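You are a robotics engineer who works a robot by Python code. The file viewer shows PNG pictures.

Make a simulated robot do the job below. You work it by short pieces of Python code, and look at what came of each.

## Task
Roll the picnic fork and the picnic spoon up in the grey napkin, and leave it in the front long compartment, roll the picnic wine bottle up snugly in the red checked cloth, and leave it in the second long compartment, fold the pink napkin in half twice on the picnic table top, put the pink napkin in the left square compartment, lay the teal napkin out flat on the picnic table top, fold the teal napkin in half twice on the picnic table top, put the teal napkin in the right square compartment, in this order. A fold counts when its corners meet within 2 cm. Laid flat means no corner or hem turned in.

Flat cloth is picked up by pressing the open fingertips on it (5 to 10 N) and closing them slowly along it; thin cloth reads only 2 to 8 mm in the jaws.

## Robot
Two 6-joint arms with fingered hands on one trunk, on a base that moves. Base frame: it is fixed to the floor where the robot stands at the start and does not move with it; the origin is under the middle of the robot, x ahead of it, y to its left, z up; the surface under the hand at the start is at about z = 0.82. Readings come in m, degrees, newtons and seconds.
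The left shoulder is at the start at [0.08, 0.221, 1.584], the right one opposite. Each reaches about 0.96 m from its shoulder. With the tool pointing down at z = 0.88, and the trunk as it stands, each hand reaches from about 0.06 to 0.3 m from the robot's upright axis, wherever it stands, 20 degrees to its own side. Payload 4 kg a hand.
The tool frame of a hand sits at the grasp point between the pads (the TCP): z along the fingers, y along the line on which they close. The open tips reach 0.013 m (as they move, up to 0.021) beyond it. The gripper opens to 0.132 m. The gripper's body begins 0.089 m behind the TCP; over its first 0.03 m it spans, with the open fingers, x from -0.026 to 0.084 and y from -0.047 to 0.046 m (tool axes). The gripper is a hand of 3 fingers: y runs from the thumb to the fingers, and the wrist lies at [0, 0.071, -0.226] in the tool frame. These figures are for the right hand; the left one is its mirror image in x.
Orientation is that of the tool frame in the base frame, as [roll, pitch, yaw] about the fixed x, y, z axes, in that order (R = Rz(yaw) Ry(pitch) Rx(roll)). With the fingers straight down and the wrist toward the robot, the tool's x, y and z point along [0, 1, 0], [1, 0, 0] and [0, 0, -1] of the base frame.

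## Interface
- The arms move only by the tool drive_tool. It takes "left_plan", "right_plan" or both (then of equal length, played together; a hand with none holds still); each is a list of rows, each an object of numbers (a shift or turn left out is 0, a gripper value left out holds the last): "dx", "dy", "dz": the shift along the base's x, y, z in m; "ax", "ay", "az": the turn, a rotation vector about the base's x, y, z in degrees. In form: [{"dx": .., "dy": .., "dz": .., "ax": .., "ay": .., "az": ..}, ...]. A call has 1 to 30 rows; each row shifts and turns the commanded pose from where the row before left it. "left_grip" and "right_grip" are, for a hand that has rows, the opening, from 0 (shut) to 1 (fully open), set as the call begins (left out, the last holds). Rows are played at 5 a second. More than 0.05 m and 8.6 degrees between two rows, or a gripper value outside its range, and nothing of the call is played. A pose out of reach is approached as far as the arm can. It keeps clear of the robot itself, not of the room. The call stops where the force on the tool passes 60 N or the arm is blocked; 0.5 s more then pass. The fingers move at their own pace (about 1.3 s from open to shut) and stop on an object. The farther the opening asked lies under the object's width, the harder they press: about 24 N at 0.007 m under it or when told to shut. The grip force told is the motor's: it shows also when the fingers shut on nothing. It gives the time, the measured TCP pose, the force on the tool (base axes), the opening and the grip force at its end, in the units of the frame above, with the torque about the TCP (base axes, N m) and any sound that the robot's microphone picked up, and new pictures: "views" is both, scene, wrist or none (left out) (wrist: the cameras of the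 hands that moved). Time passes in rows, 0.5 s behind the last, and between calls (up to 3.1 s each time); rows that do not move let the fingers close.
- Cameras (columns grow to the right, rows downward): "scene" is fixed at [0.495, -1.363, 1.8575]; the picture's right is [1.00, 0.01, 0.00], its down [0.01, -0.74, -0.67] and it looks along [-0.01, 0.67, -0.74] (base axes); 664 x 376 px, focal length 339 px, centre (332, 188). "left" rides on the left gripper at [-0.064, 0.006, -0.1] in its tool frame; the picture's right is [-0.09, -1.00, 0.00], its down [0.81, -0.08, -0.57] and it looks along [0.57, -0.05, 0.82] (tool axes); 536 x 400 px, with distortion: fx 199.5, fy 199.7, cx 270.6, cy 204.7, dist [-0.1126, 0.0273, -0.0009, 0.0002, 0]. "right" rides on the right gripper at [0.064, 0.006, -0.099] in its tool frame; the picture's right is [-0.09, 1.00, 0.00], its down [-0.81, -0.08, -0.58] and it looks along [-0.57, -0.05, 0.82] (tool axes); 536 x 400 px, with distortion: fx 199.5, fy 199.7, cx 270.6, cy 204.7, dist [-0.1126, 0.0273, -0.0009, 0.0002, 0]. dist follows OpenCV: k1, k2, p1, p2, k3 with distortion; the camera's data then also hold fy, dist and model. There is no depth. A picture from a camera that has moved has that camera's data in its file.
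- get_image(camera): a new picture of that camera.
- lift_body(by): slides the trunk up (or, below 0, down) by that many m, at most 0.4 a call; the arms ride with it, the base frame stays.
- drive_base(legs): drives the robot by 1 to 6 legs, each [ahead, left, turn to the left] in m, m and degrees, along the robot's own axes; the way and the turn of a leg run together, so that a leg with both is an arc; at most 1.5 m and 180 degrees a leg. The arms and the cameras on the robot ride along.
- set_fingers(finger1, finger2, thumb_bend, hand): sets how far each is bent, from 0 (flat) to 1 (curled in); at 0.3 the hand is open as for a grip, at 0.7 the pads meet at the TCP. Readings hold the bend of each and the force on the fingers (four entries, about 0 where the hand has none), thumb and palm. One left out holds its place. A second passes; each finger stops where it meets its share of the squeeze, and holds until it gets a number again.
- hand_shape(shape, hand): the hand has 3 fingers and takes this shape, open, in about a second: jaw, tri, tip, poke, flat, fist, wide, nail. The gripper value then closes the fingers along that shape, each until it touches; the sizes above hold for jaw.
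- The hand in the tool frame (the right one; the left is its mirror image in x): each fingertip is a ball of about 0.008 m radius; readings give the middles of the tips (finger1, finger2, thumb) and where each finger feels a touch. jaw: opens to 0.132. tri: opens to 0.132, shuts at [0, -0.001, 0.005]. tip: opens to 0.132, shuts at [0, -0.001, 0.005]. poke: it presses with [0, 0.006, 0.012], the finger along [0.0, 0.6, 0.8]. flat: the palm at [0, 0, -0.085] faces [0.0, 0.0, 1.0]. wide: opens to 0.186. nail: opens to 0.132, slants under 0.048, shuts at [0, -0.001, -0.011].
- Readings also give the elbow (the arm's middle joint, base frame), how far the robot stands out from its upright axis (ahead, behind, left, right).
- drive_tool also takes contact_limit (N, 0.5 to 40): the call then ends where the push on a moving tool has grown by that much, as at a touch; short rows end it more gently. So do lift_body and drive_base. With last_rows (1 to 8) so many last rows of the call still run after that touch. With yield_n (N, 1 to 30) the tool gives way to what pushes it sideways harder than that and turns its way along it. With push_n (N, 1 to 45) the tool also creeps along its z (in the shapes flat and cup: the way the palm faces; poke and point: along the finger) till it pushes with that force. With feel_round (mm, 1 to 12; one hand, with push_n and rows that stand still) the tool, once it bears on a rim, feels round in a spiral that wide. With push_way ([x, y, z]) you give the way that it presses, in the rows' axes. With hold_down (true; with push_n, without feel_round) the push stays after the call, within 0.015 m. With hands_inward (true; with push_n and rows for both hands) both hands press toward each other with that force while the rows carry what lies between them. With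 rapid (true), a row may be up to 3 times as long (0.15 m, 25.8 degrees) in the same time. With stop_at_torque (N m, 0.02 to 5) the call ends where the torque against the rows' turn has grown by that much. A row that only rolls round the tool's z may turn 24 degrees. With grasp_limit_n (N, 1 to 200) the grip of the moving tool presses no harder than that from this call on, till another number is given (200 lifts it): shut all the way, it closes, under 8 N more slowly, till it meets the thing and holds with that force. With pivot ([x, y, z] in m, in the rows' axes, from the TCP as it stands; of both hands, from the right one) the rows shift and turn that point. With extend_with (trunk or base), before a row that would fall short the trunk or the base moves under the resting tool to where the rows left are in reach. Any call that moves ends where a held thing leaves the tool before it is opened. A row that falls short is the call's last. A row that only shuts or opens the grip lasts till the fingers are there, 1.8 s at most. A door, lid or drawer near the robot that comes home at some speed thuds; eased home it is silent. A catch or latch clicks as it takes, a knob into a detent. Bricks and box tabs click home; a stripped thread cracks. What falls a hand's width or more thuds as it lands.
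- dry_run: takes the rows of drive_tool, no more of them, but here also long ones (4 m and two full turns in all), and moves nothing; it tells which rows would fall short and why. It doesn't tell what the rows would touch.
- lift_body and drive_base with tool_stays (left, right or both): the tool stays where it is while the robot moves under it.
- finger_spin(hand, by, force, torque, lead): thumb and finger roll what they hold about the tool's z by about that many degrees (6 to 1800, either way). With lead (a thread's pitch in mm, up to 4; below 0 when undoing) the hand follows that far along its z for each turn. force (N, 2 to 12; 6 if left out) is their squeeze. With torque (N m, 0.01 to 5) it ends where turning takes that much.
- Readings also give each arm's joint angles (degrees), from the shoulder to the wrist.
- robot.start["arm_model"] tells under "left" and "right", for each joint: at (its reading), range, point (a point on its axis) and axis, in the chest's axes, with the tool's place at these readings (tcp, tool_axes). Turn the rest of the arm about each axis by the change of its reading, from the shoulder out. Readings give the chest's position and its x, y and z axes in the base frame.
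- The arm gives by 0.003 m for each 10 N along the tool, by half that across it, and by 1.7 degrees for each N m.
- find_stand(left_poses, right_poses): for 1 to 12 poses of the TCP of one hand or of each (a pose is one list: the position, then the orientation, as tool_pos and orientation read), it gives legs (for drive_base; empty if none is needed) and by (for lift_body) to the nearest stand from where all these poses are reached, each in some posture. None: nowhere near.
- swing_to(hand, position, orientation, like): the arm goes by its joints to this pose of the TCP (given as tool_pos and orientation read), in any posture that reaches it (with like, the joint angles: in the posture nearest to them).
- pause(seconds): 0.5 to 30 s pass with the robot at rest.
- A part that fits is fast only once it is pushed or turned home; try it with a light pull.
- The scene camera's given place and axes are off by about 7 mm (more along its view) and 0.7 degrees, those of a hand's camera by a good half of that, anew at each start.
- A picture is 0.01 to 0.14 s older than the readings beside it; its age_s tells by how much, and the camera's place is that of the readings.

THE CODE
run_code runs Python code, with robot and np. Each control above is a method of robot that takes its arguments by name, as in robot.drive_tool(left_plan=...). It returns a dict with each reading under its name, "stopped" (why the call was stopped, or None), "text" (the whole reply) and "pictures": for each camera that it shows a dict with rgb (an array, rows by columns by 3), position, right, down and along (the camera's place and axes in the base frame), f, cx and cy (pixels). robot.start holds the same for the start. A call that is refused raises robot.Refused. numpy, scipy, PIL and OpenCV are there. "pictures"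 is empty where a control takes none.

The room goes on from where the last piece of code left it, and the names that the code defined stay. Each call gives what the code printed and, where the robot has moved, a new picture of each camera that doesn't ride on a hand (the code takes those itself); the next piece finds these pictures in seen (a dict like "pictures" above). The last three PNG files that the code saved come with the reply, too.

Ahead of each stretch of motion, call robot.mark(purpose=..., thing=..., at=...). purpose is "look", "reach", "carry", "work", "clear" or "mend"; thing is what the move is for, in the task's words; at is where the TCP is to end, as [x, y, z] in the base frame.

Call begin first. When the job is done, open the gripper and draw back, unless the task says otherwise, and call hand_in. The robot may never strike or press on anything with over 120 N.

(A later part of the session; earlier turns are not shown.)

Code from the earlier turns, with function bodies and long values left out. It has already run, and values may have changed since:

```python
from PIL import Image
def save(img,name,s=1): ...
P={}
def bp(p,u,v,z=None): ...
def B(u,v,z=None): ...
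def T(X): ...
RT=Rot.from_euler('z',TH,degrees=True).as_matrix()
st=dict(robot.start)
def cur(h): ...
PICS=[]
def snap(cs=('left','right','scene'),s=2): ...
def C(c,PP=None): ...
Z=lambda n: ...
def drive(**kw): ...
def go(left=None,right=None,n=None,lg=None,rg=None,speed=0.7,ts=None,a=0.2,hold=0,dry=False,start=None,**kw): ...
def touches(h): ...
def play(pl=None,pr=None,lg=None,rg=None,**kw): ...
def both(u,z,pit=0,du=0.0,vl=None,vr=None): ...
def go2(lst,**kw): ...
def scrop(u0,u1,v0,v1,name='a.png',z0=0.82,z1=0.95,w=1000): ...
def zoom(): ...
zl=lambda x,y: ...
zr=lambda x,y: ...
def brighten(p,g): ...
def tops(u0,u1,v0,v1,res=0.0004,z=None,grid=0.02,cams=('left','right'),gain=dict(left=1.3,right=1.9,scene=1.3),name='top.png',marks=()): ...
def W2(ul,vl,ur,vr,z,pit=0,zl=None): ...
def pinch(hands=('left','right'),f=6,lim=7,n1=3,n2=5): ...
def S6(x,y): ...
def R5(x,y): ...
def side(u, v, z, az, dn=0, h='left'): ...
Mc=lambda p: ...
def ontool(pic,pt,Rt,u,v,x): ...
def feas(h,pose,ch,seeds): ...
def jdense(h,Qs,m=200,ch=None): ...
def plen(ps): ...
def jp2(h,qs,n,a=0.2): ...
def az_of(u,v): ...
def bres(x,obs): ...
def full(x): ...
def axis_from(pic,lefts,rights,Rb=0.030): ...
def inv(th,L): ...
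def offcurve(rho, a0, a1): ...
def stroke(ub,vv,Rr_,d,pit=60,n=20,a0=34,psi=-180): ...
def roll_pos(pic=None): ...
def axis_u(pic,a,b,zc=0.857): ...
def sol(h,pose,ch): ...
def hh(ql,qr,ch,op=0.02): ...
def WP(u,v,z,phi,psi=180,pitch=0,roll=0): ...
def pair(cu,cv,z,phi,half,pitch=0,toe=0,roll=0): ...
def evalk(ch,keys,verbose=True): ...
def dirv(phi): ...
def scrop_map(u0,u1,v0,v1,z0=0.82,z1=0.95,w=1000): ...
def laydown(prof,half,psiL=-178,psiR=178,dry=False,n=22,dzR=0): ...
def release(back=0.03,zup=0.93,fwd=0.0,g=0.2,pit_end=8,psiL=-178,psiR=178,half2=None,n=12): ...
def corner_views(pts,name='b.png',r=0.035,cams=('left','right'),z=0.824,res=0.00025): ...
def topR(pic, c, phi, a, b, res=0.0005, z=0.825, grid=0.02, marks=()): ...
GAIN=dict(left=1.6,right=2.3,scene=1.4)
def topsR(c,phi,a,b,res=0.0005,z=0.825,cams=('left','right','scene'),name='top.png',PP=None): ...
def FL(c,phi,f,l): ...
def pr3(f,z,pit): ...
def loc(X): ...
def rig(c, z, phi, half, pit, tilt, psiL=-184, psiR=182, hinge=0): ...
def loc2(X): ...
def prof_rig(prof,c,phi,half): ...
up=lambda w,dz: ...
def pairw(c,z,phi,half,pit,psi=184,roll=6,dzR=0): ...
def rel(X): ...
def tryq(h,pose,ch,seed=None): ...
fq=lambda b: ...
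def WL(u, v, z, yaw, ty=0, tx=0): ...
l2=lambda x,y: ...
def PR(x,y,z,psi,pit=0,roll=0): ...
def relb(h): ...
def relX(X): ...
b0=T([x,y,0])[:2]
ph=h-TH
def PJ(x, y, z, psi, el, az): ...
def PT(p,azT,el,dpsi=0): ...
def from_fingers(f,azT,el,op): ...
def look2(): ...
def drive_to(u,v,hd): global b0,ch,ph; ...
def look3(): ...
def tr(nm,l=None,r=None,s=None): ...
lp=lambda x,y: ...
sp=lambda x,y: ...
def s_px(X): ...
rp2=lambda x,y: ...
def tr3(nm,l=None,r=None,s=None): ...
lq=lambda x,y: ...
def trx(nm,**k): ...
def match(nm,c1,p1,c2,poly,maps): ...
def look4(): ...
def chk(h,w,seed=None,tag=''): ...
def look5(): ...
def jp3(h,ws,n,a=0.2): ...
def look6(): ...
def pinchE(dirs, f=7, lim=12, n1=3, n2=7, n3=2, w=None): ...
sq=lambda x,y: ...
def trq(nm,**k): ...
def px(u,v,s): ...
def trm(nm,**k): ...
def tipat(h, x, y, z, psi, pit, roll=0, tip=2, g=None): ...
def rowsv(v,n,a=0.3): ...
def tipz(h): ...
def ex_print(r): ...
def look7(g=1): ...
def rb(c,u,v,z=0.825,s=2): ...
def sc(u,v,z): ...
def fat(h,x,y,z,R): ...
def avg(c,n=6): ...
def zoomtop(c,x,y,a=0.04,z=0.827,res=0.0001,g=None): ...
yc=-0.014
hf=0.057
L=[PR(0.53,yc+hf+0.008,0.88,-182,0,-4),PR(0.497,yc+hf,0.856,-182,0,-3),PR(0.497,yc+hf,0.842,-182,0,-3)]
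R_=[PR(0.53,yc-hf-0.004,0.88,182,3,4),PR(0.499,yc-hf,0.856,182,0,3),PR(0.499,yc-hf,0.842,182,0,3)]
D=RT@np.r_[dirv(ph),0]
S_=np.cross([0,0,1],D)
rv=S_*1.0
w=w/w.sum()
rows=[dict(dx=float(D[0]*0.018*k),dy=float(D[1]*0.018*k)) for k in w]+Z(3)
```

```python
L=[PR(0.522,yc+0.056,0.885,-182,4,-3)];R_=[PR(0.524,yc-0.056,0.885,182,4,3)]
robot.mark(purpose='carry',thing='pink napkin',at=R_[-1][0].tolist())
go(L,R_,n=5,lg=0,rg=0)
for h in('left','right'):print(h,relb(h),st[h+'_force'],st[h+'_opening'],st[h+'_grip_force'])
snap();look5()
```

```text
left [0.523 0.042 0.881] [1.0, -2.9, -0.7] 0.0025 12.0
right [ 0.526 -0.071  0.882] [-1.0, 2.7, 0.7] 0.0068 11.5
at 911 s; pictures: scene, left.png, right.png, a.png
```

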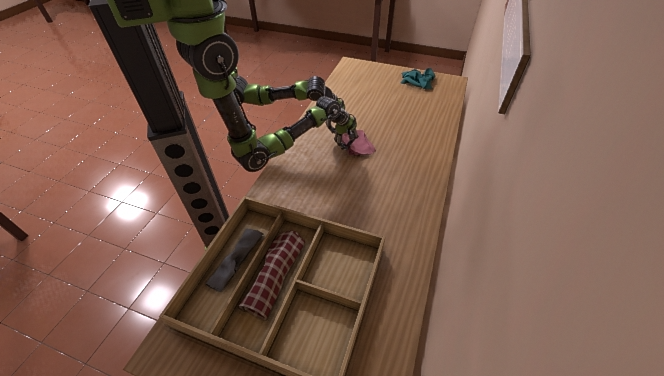

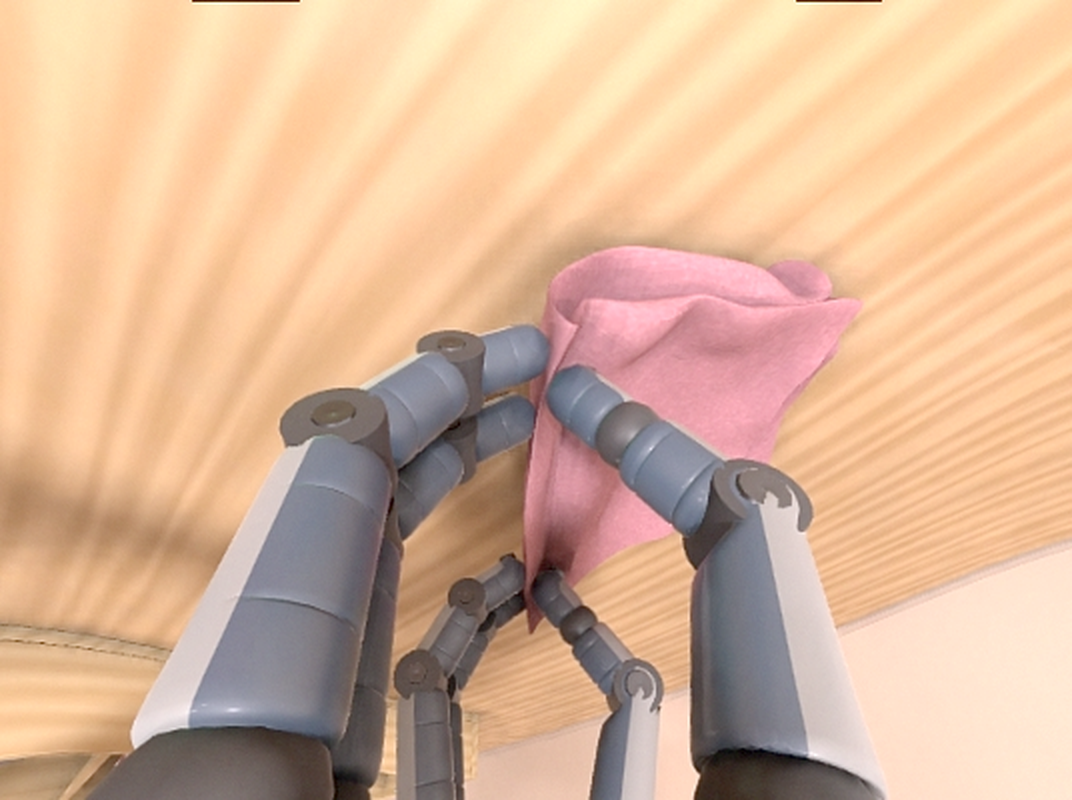

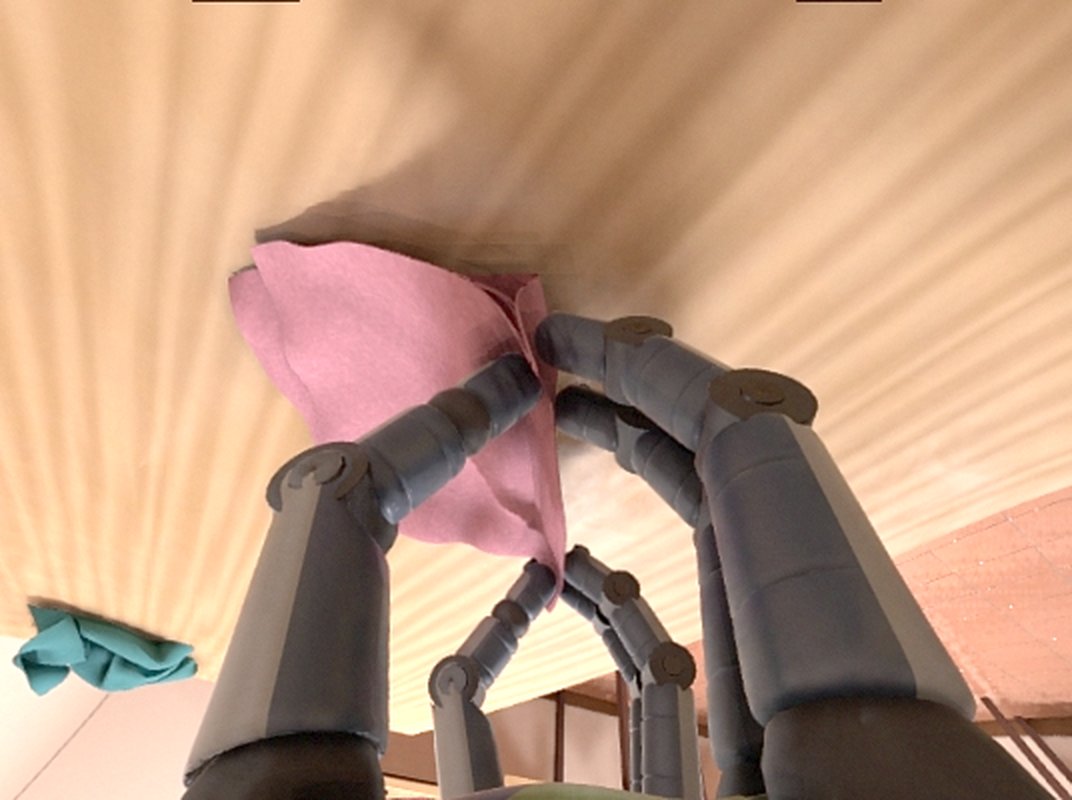

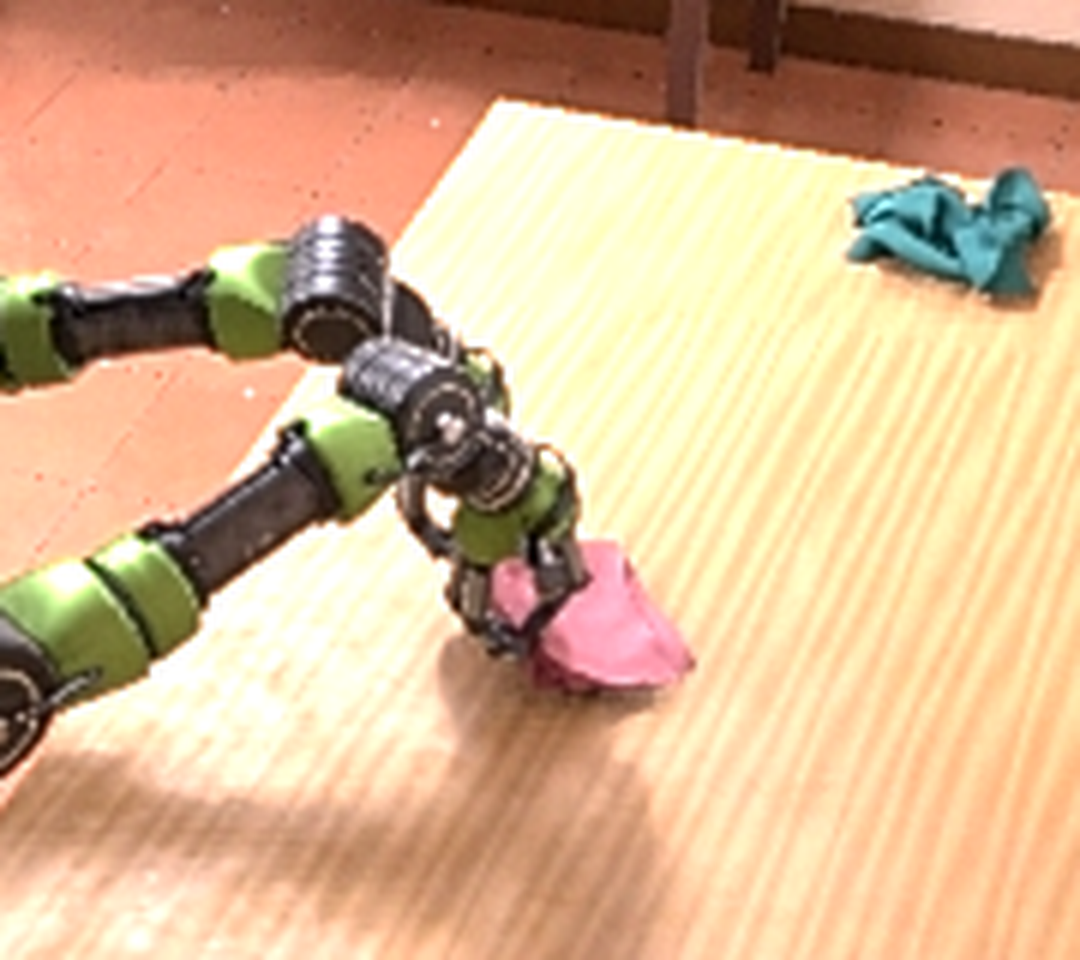

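```python
avg('right');avg('left')
save(np.clip((P['right']['f32'][100:215,105:300]/255.)**0.7*480,0,255).astype(np.uint8),'right.png',6)
save(np.clip((P['left']['f32'][110:240,250:440]/255.)**0.9*420,0,255).astype(np.uint8),'left.png',6)
save(np.clip(P['scene']['rgb'][120:170,320:385]*2.0,0,255).astype(np.uint8),'a.png',16)
```

```text
at 911 s; pictures: right.png, left.png, a.png
```

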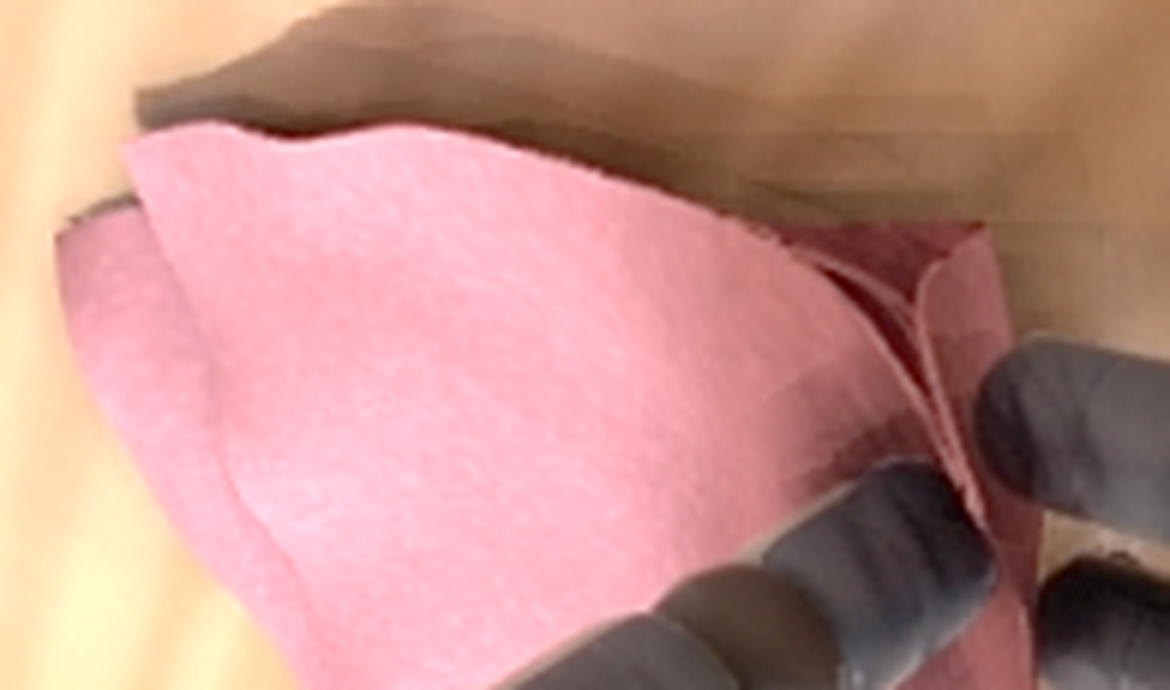

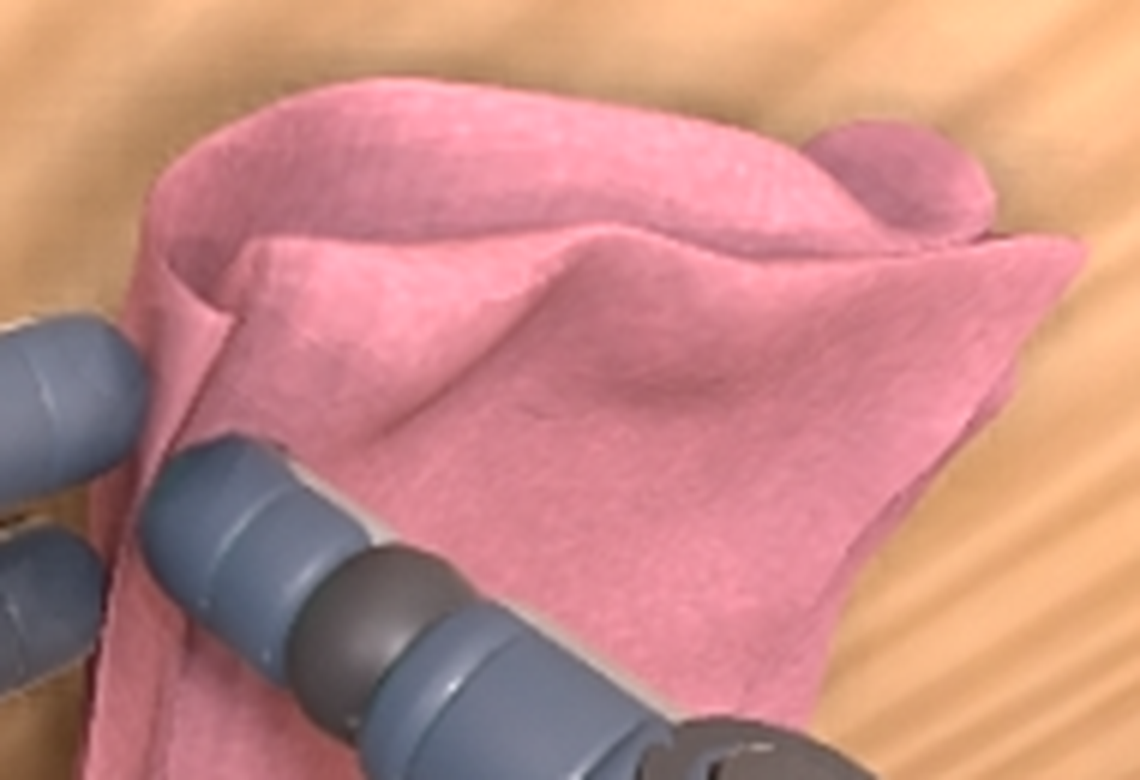

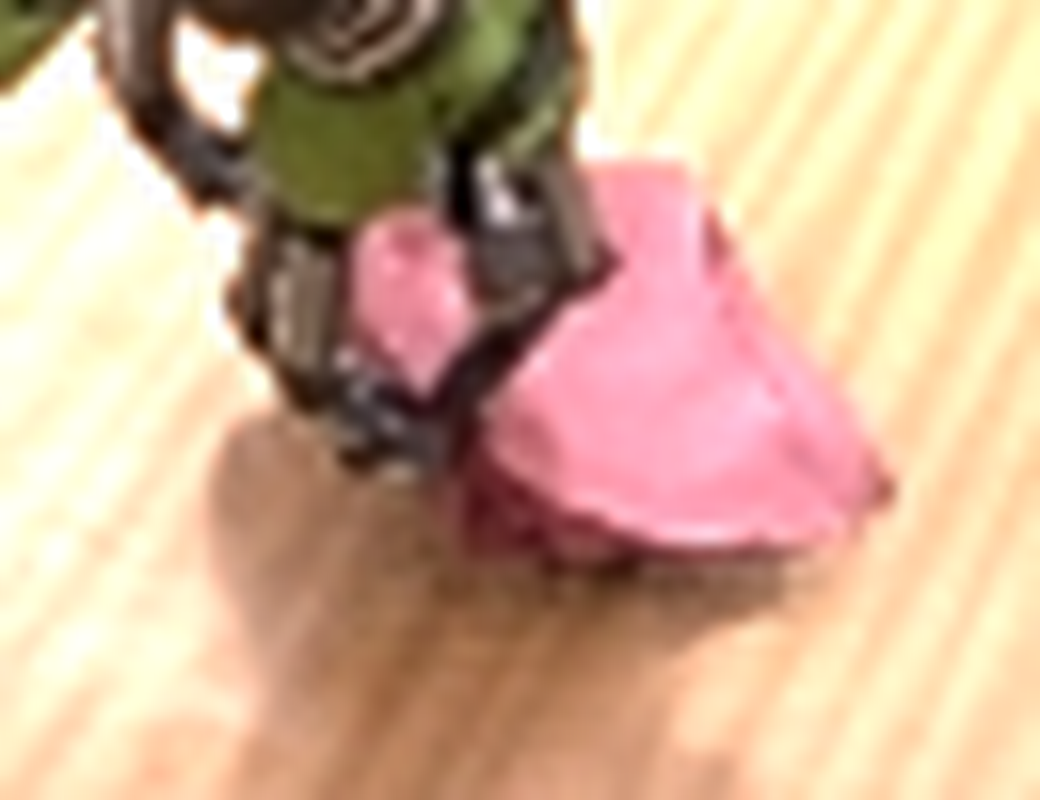

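```python
ts_=sorted(set(round(t) for t,c,p in PICS[-60:]));print(ts_)
def lastpic(c,t):return [p for tt,cc,p in PICS if cc==c and abs(tt-t)<0.8][-1]
ims=[]
for t in(906,910,911):
    try:
        PP={c:lastpic(c,t) for c in('left','right','scene')}
    except Exception as e:print(t,e);continue
    ims.append(np.hstack([topR(brighten(C(k,PP),GAIN[k]),FL(b0,ph,0.59,0),ph,0.12,0.12,0.0006,0.827) for k in('left','right','scene')]))
Image.fromarray(np.vstack(ims)).save('top.png')
```

```text
[859, 861, 866, 878, 879, 883, 885, 888, 890, 894, 895, 897, 900, 902, 906, 909, 911]
910 list index out of range
at 911 s; pictures: top.png
```

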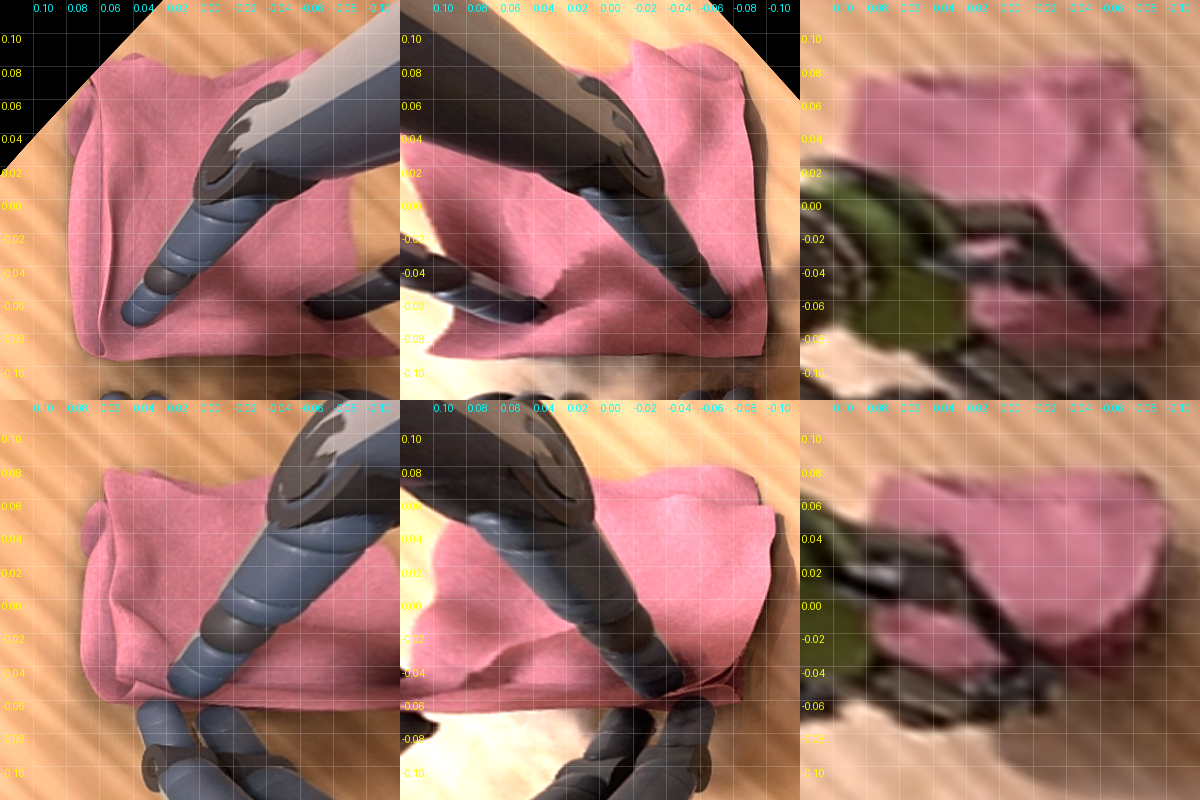

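```python
PP={c:lastpic(c,909.3) for c in('left','right','scene')}
a=np.hstack([topR(brighten(C(k,PP),GAIN[k]),FL(b0,ph,0.59,0),ph,0.13,0.12,0.0005,0.827) for k in('left','right','scene')])
Image.fromarray(a).save('top.png')
save(np.clip((PP['right']['rgb'][100:300,0:320]/255.)**0.7*480,0,255).astype(np.uint8),'right.png',3.6)
save(np.hstack([np.clip(lastpic('scene',t)['rgb'][125:170,340:385]*2.0,0,255).astype(np.uint8) for t in(906,909.3,911)]),'a.png',10)
```

```text
at 911 s; pictures: top.png, right.png, a.png
```

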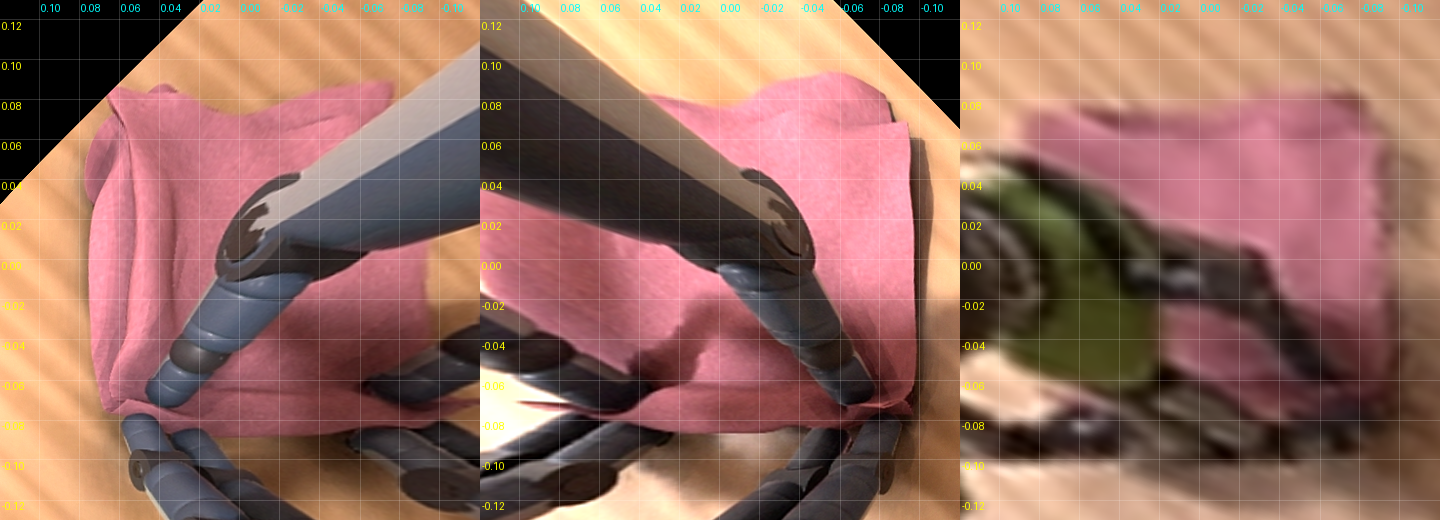

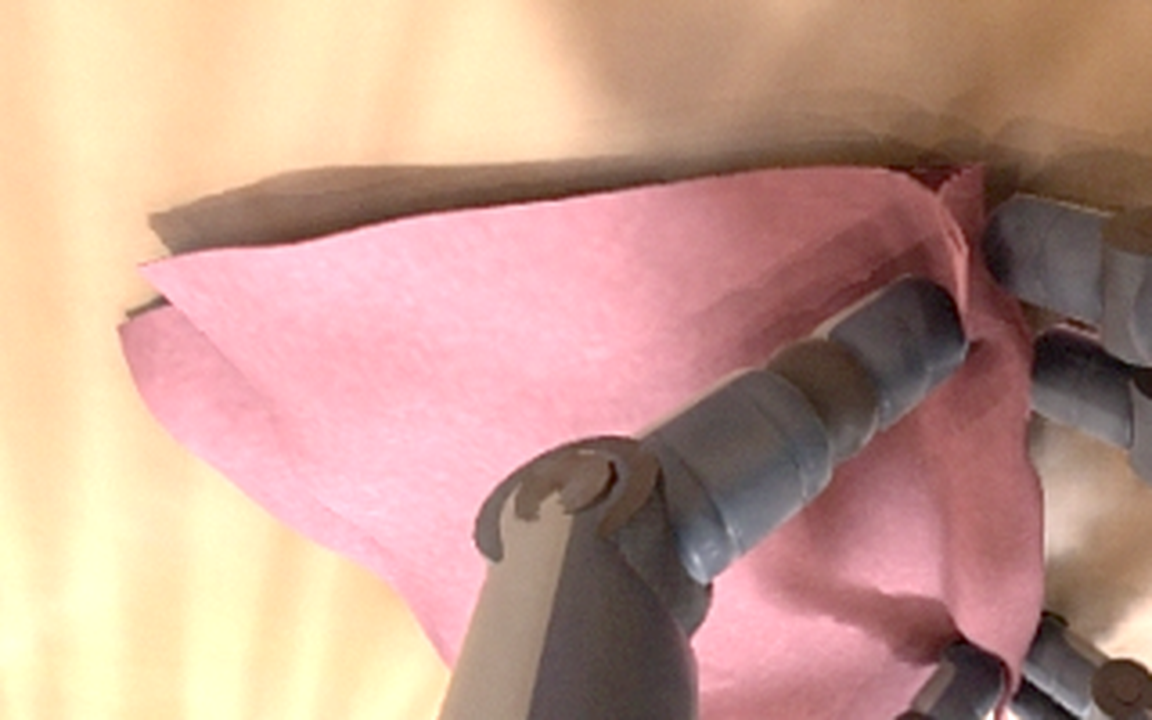

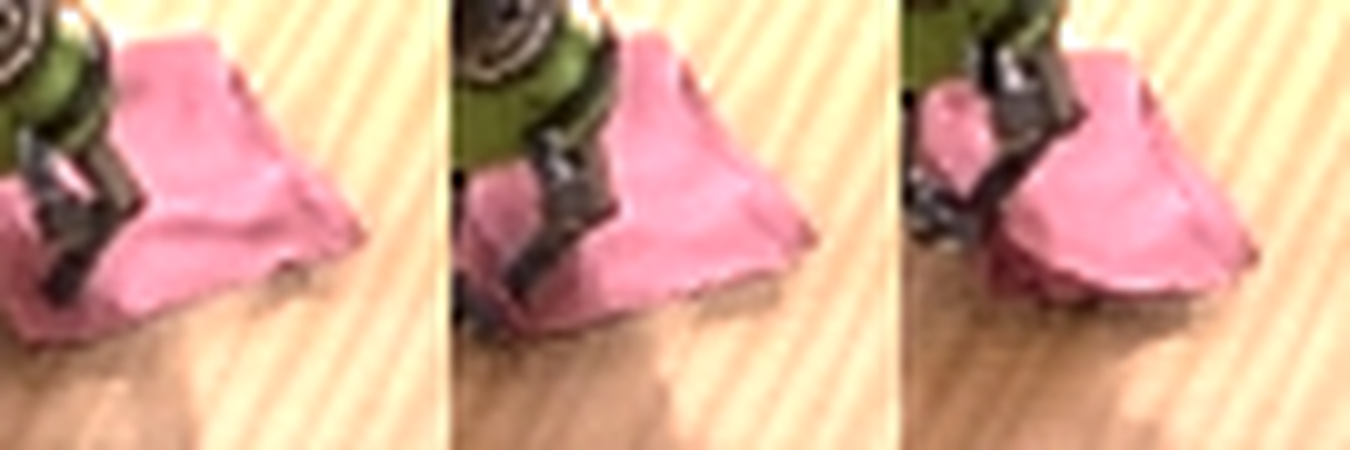

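```python
L=[PR(0.548,yc+0.0555,0.94,-183,10,-4),PR(0.575,yc+0.0555,1.0,-183,16,-4),PR(0.58,yc+0.0555,1.075,-183,20,-4)]
R_=[PR(0.549,yc-0.0555,0.94,183,10,4),PR(0.576,yc-0.0555,1.0,183,16,4),PR(0.581,yc-0.0555,1.075,183,20,4)]
robot.mark(purpose='carry',thing='pink napkin',at=R_[-1][0].tolist())
go(L,R_,n=12,lg=0,rg=0)
for h in('left','right'):print(h,relb(h),st[h+'_force'],st[h+'_opening'],st[h+'_grip_force'])
snap();look5()
save(np.clip(P['scene']['rgb'][85:165,320:400]*2.0,0,255).astype(np.uint8),'a.png',12)
```

```text
left [0.579 0.042 1.074] [-0.2, -0.1, 0.3] 0.0023 12.0
right [ 0.579 -0.068  1.075] [-0.3, 0.2, -0.5] 0.0068 11.6
at 915 s; pictures: scene, left.png, right.png, a.png
```

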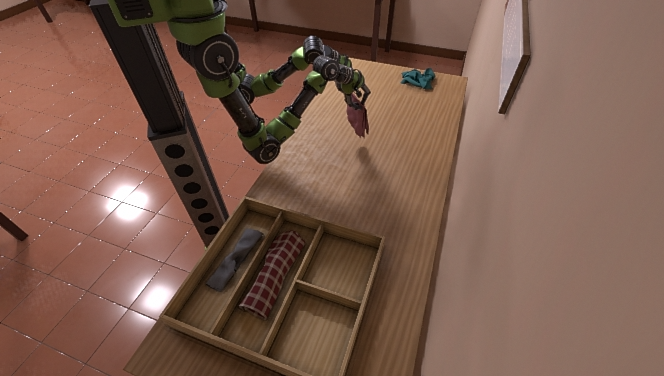

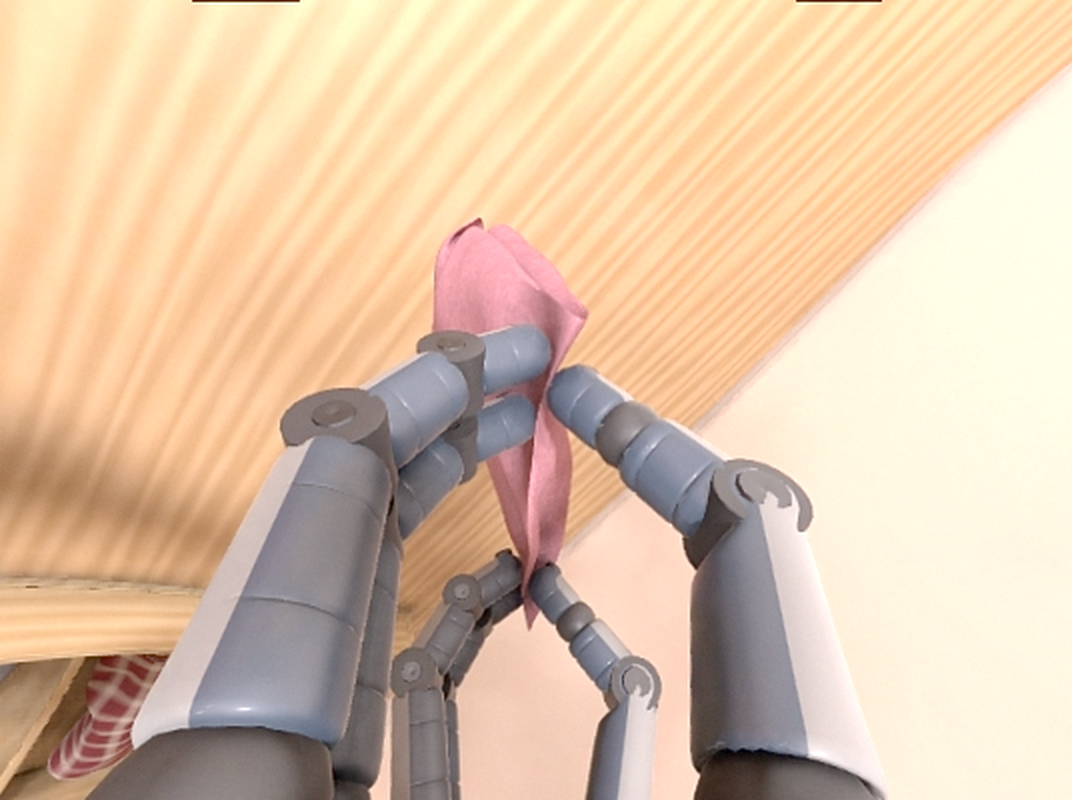

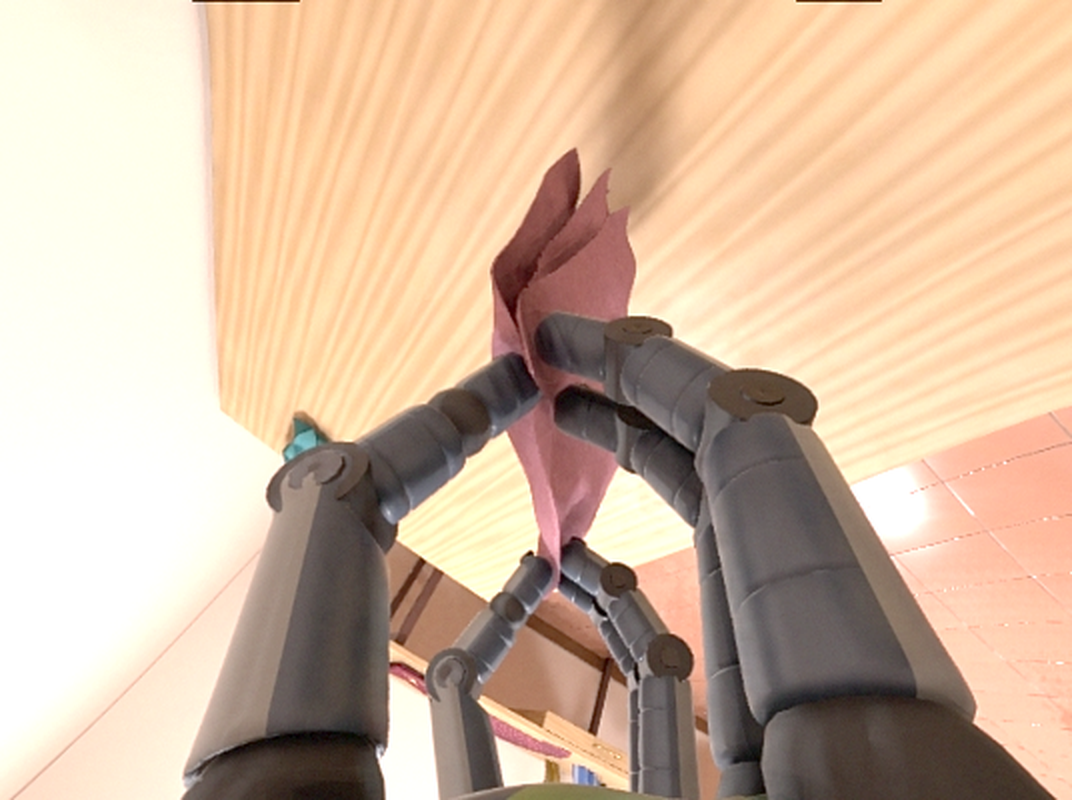

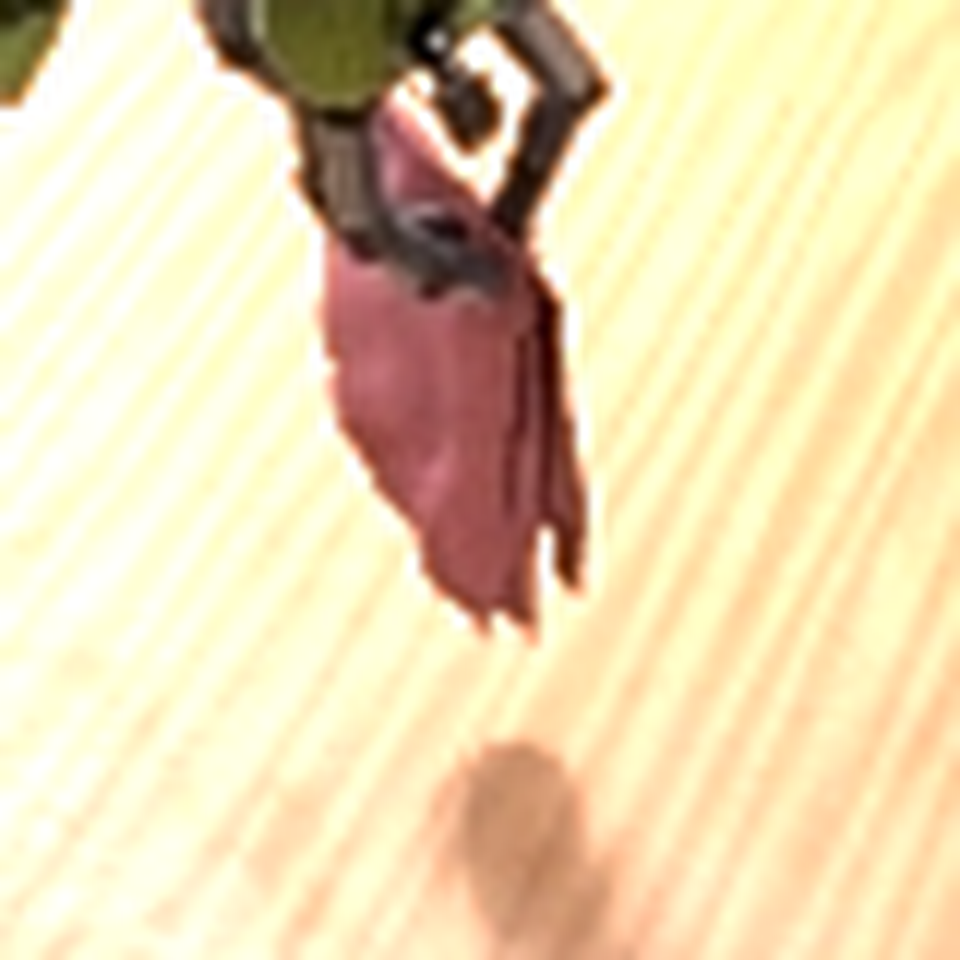

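```python
M={'left':lambda u,v:((u+.5)/2-.5,(v+.5)/2-.5),'right':lambda u,v:((u+.5)/2-.5,(v+.5)/2-.5),'scene':lambda u,v:(320+(u+.5)/12-.5,85+(v+.5)/12-.5)}
trm('A4',right=(575,148),scene=(580,595));trm('S2',right=(610,168),scene=(533,642));trm('K',right=(627,208),scene=(487,635))
avg('right');avg('left')
save(np.clip((P['right']['f32'][60:200,225:335]/255.)**0.7*520,0,255).astype(np.uint8),'right.png',7)
save(np.clip((P['left']['f32'][95:215,200:310]/255.)**0.9*420,0,255).astype(np.uint8),'left.png',7)
```

```text
A4 rob [ 0.601 -0.12   0.961] [0.002 0.002]
S2 rob [ 0.591 -0.108  0.935] [0.002 0.002]
K rob [ 0.583 -0.086  0.923] [0.002 0.002]
at 915 s; pictures: right.png, left.png
```

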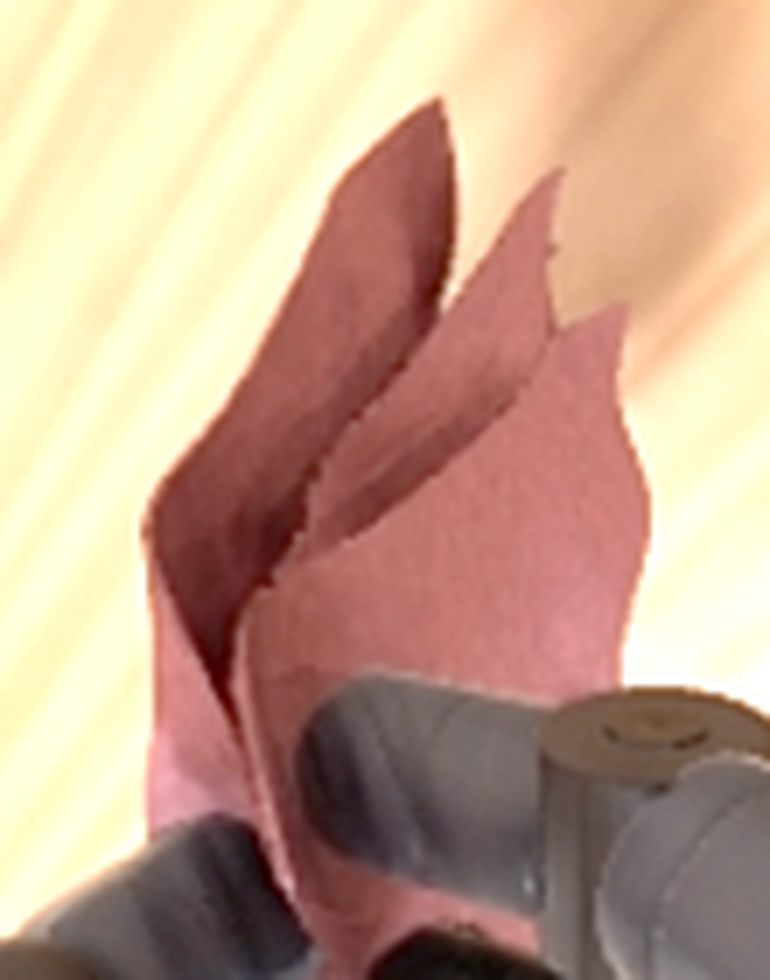

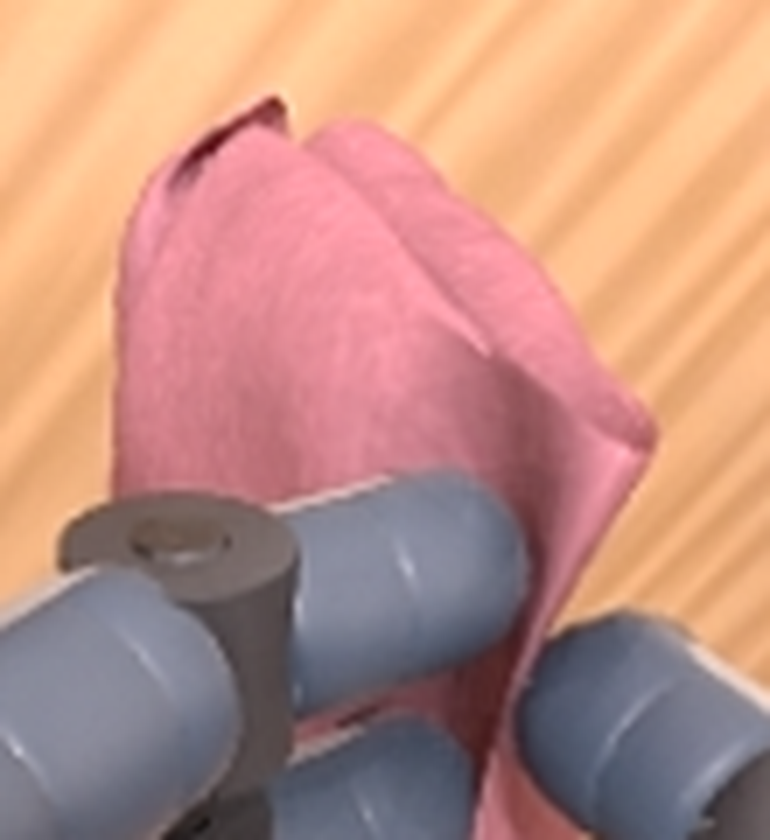

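```python
tgt=B(0.23+0.58,-0.56-0.069,1.075)
robot.mark(purpose='carry',thing='pink napkin',at=tgt.tolist())
drive_to(0.23,-0.56,0)
print(b0,ph,relb('left'),relb('right'),T(cur('left')[0]),T(cur('right')[0]))
snap();look5()
save(np.clip(P['scene']['rgb'][140:340,270:420]*2.2,0,255).astype(np.uint8),'a.png',5)
```

```text
[ 0.227 -0.565] -0.40000000000000213 [0.585 0.045 1.073] [ 0.584 -0.064  1.076] [ 0.812 -0.523  1.073] [ 0.81  -0.632  1.076]
at 918 s; pictures: scene, left.png, right.png, a.png
```

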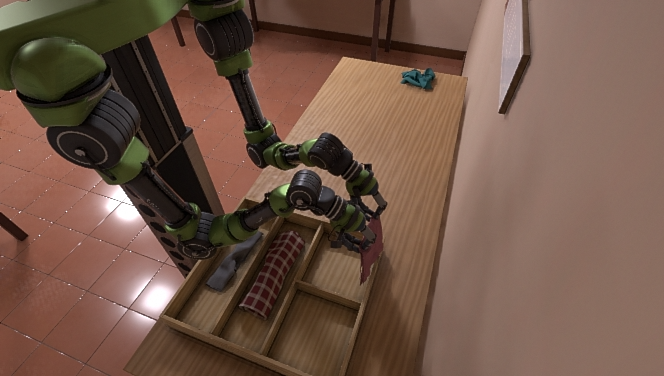

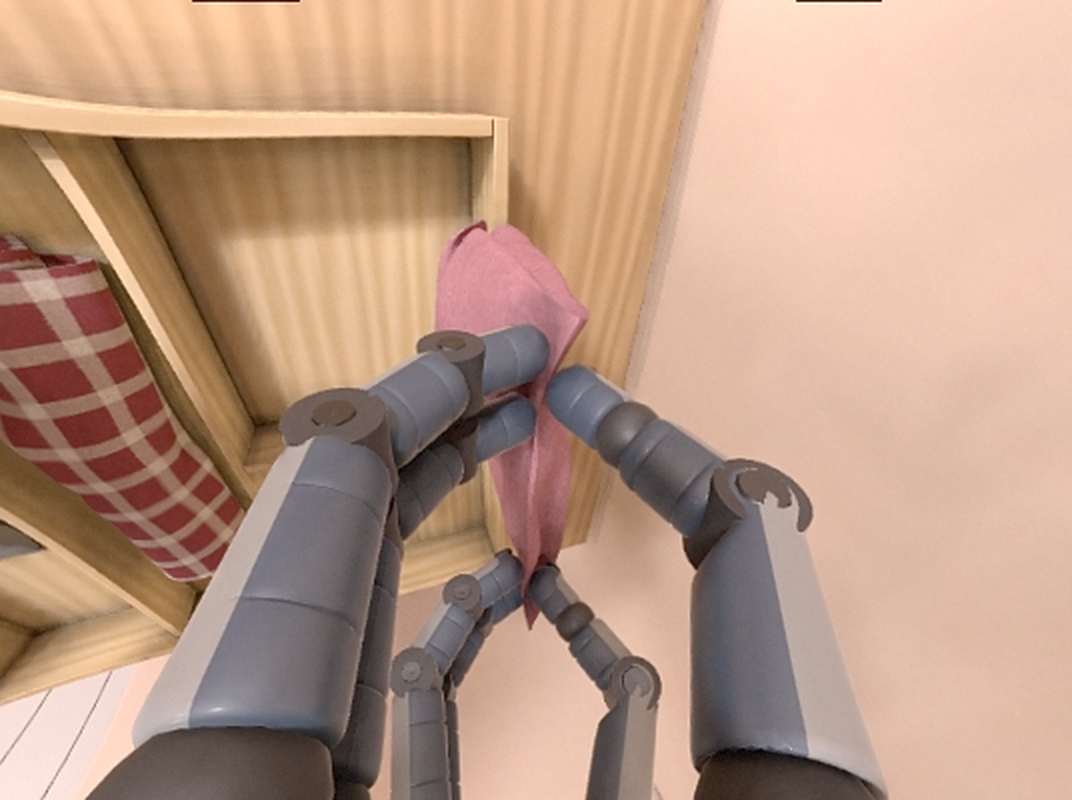

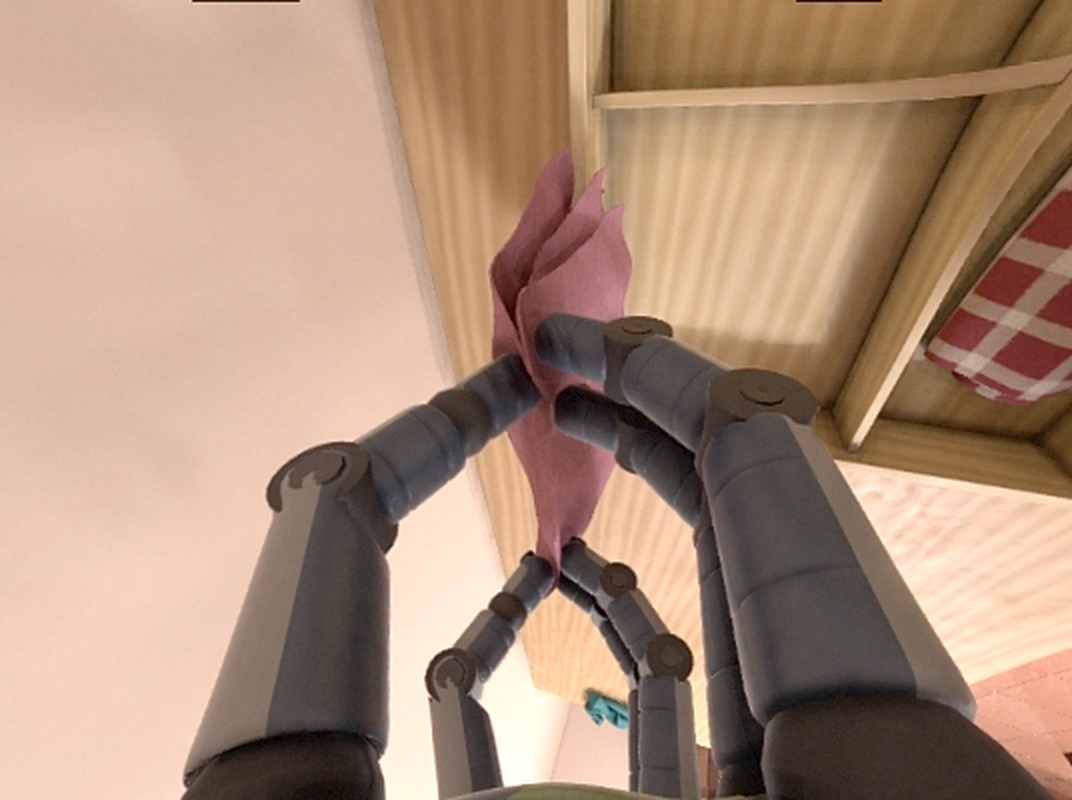

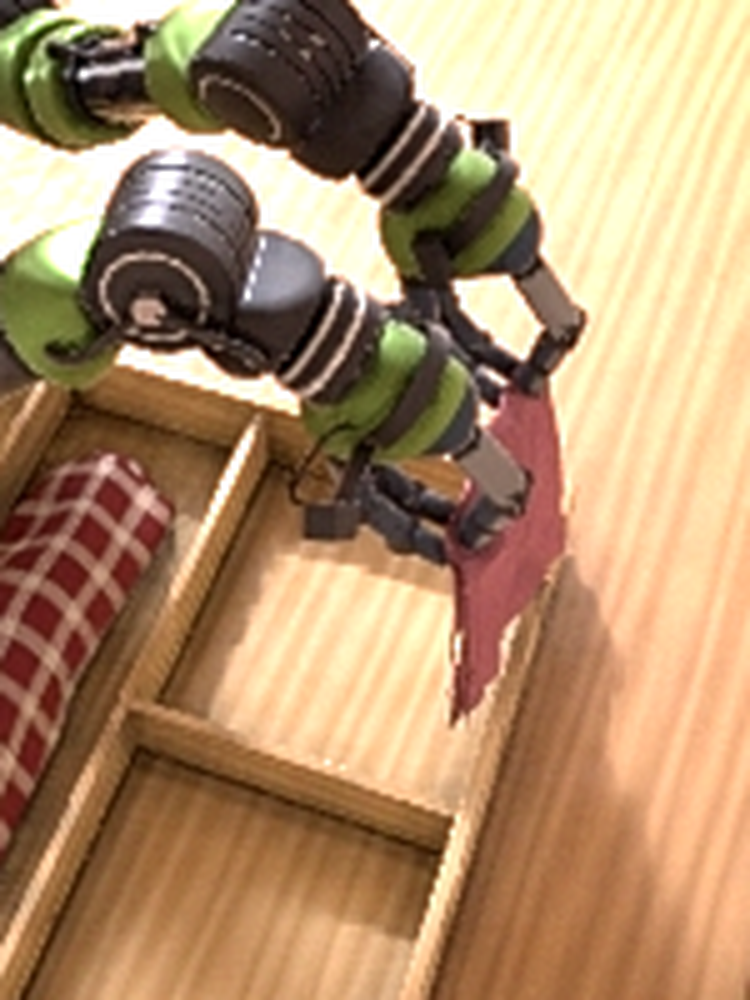

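```python
def tb(c,u,v,z,s=2):return T(bp(C(c),(u+.5)/s-.5,(v+.5)/s-.5,z)).round(3)
print('far-left inner rim',tb('left',493,137,0.897),'near-left floor',tb('left',120,140,0.827),tb('left',255,425,0.827),'floor far',tb('left',470,180,0.827))
print('right: far floor',tb('right',607,130,0.827),tb('right',610,60,0.827),'div top',tb('right',610,108,0.88),tb('right',980,93,0.88),'near floor',tb('right',833,410,0.827),tb('right',975,105,0.827),'near div top',tb('right',855,445,0.88),tb('right',1060,85,0.88))
M['scene']=lambda u,v:(270+(u+.5)/5-.5,140+(v+.5)/5-.5)
for n_,q in dict(A4=(571,150),Kb=(605,168),K1=(622,205)).items():
    print(n_,[T(bp(C('right'),*M['right'](*q),z)).round(3) for z in {'A4':[0.961],'Kb':[0.935],'K1':[0.923]}[n_]])
print('left ends',tb('left',483,222,0.94),tb('left',505,225,0.94),tb('left',587,320,1.075))
```

```text
far-left inner rim [ 0.844 -0.467  0.897] near-left floor [ 0.633 -0.472  0.827] [ 0.63  -0.694  0.827] floor far [ 0.844 -0.501  0.827]
right: far floor [ 0.845 -0.685  0.827] [ 0.843 -0.727  0.827] div top [ 0.832 -0.7    0.88 ] [ 0.653 -0.698  0.88 ] near floor [ 0.628 -0.466  0.827] [ 0.629 -0.692  0.827] near div top [ 0.623 -0.472  0.88 ] [ 0.627 -0.697  0.88 ]
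A4 [array([ 0.834, -0.685,  0.961])]
Kb [array([ 0.823, -0.674,  0.935])]
K1 [array([ 0.816, -0.653,  0.923])]
left ends [ 0.827 -0.505  0.94 ] [ 0.839 -0.507  0.94 ] [ 0.823 -0.497  1.075]
at 918 s; pictures: none, as the robot has not moved
```

```python
vc=-0.567
prof=[(0.813,1.01,22),(0.804,0.976,24),(0.776,0.955,24),(0.746,0.925,20),(0.718,0.893,10),(0.697,0.868,-2)]
wl=[pairw((u,vc),z,0,0.0552,pit,183,4) for u,z,pit in prof]
robot.mark(purpose='carry',thing='pink napkin',at=wl[-1][1][0].tolist())
go([w[0] for w in wl],[w[1] for w in wl],n=15,lg=0,rg=0,ts=[0,2.2,3.2,4.1,5.3,6.7,8.2],a=0.2)
for h in('left','right'):print(h,T(cur(h)[0]).round(3),st[h+'_force'],st[h+'_opening'])
snap();look5()
save(np.clip(P['scene']['rgb'][190:320,280:400]*2.2,0,255).astype(np.uint8),'a.png',8)
```

```text
left [ 0.696 -0.513  0.868] [-0.1, -0.7, 0.2] 0.0022
right [ 0.698 -0.624  0.867] [0.6, 0.1, -0.2] 0.0068
at 921 s; pictures: scene, left.png, right.png, a.png
```

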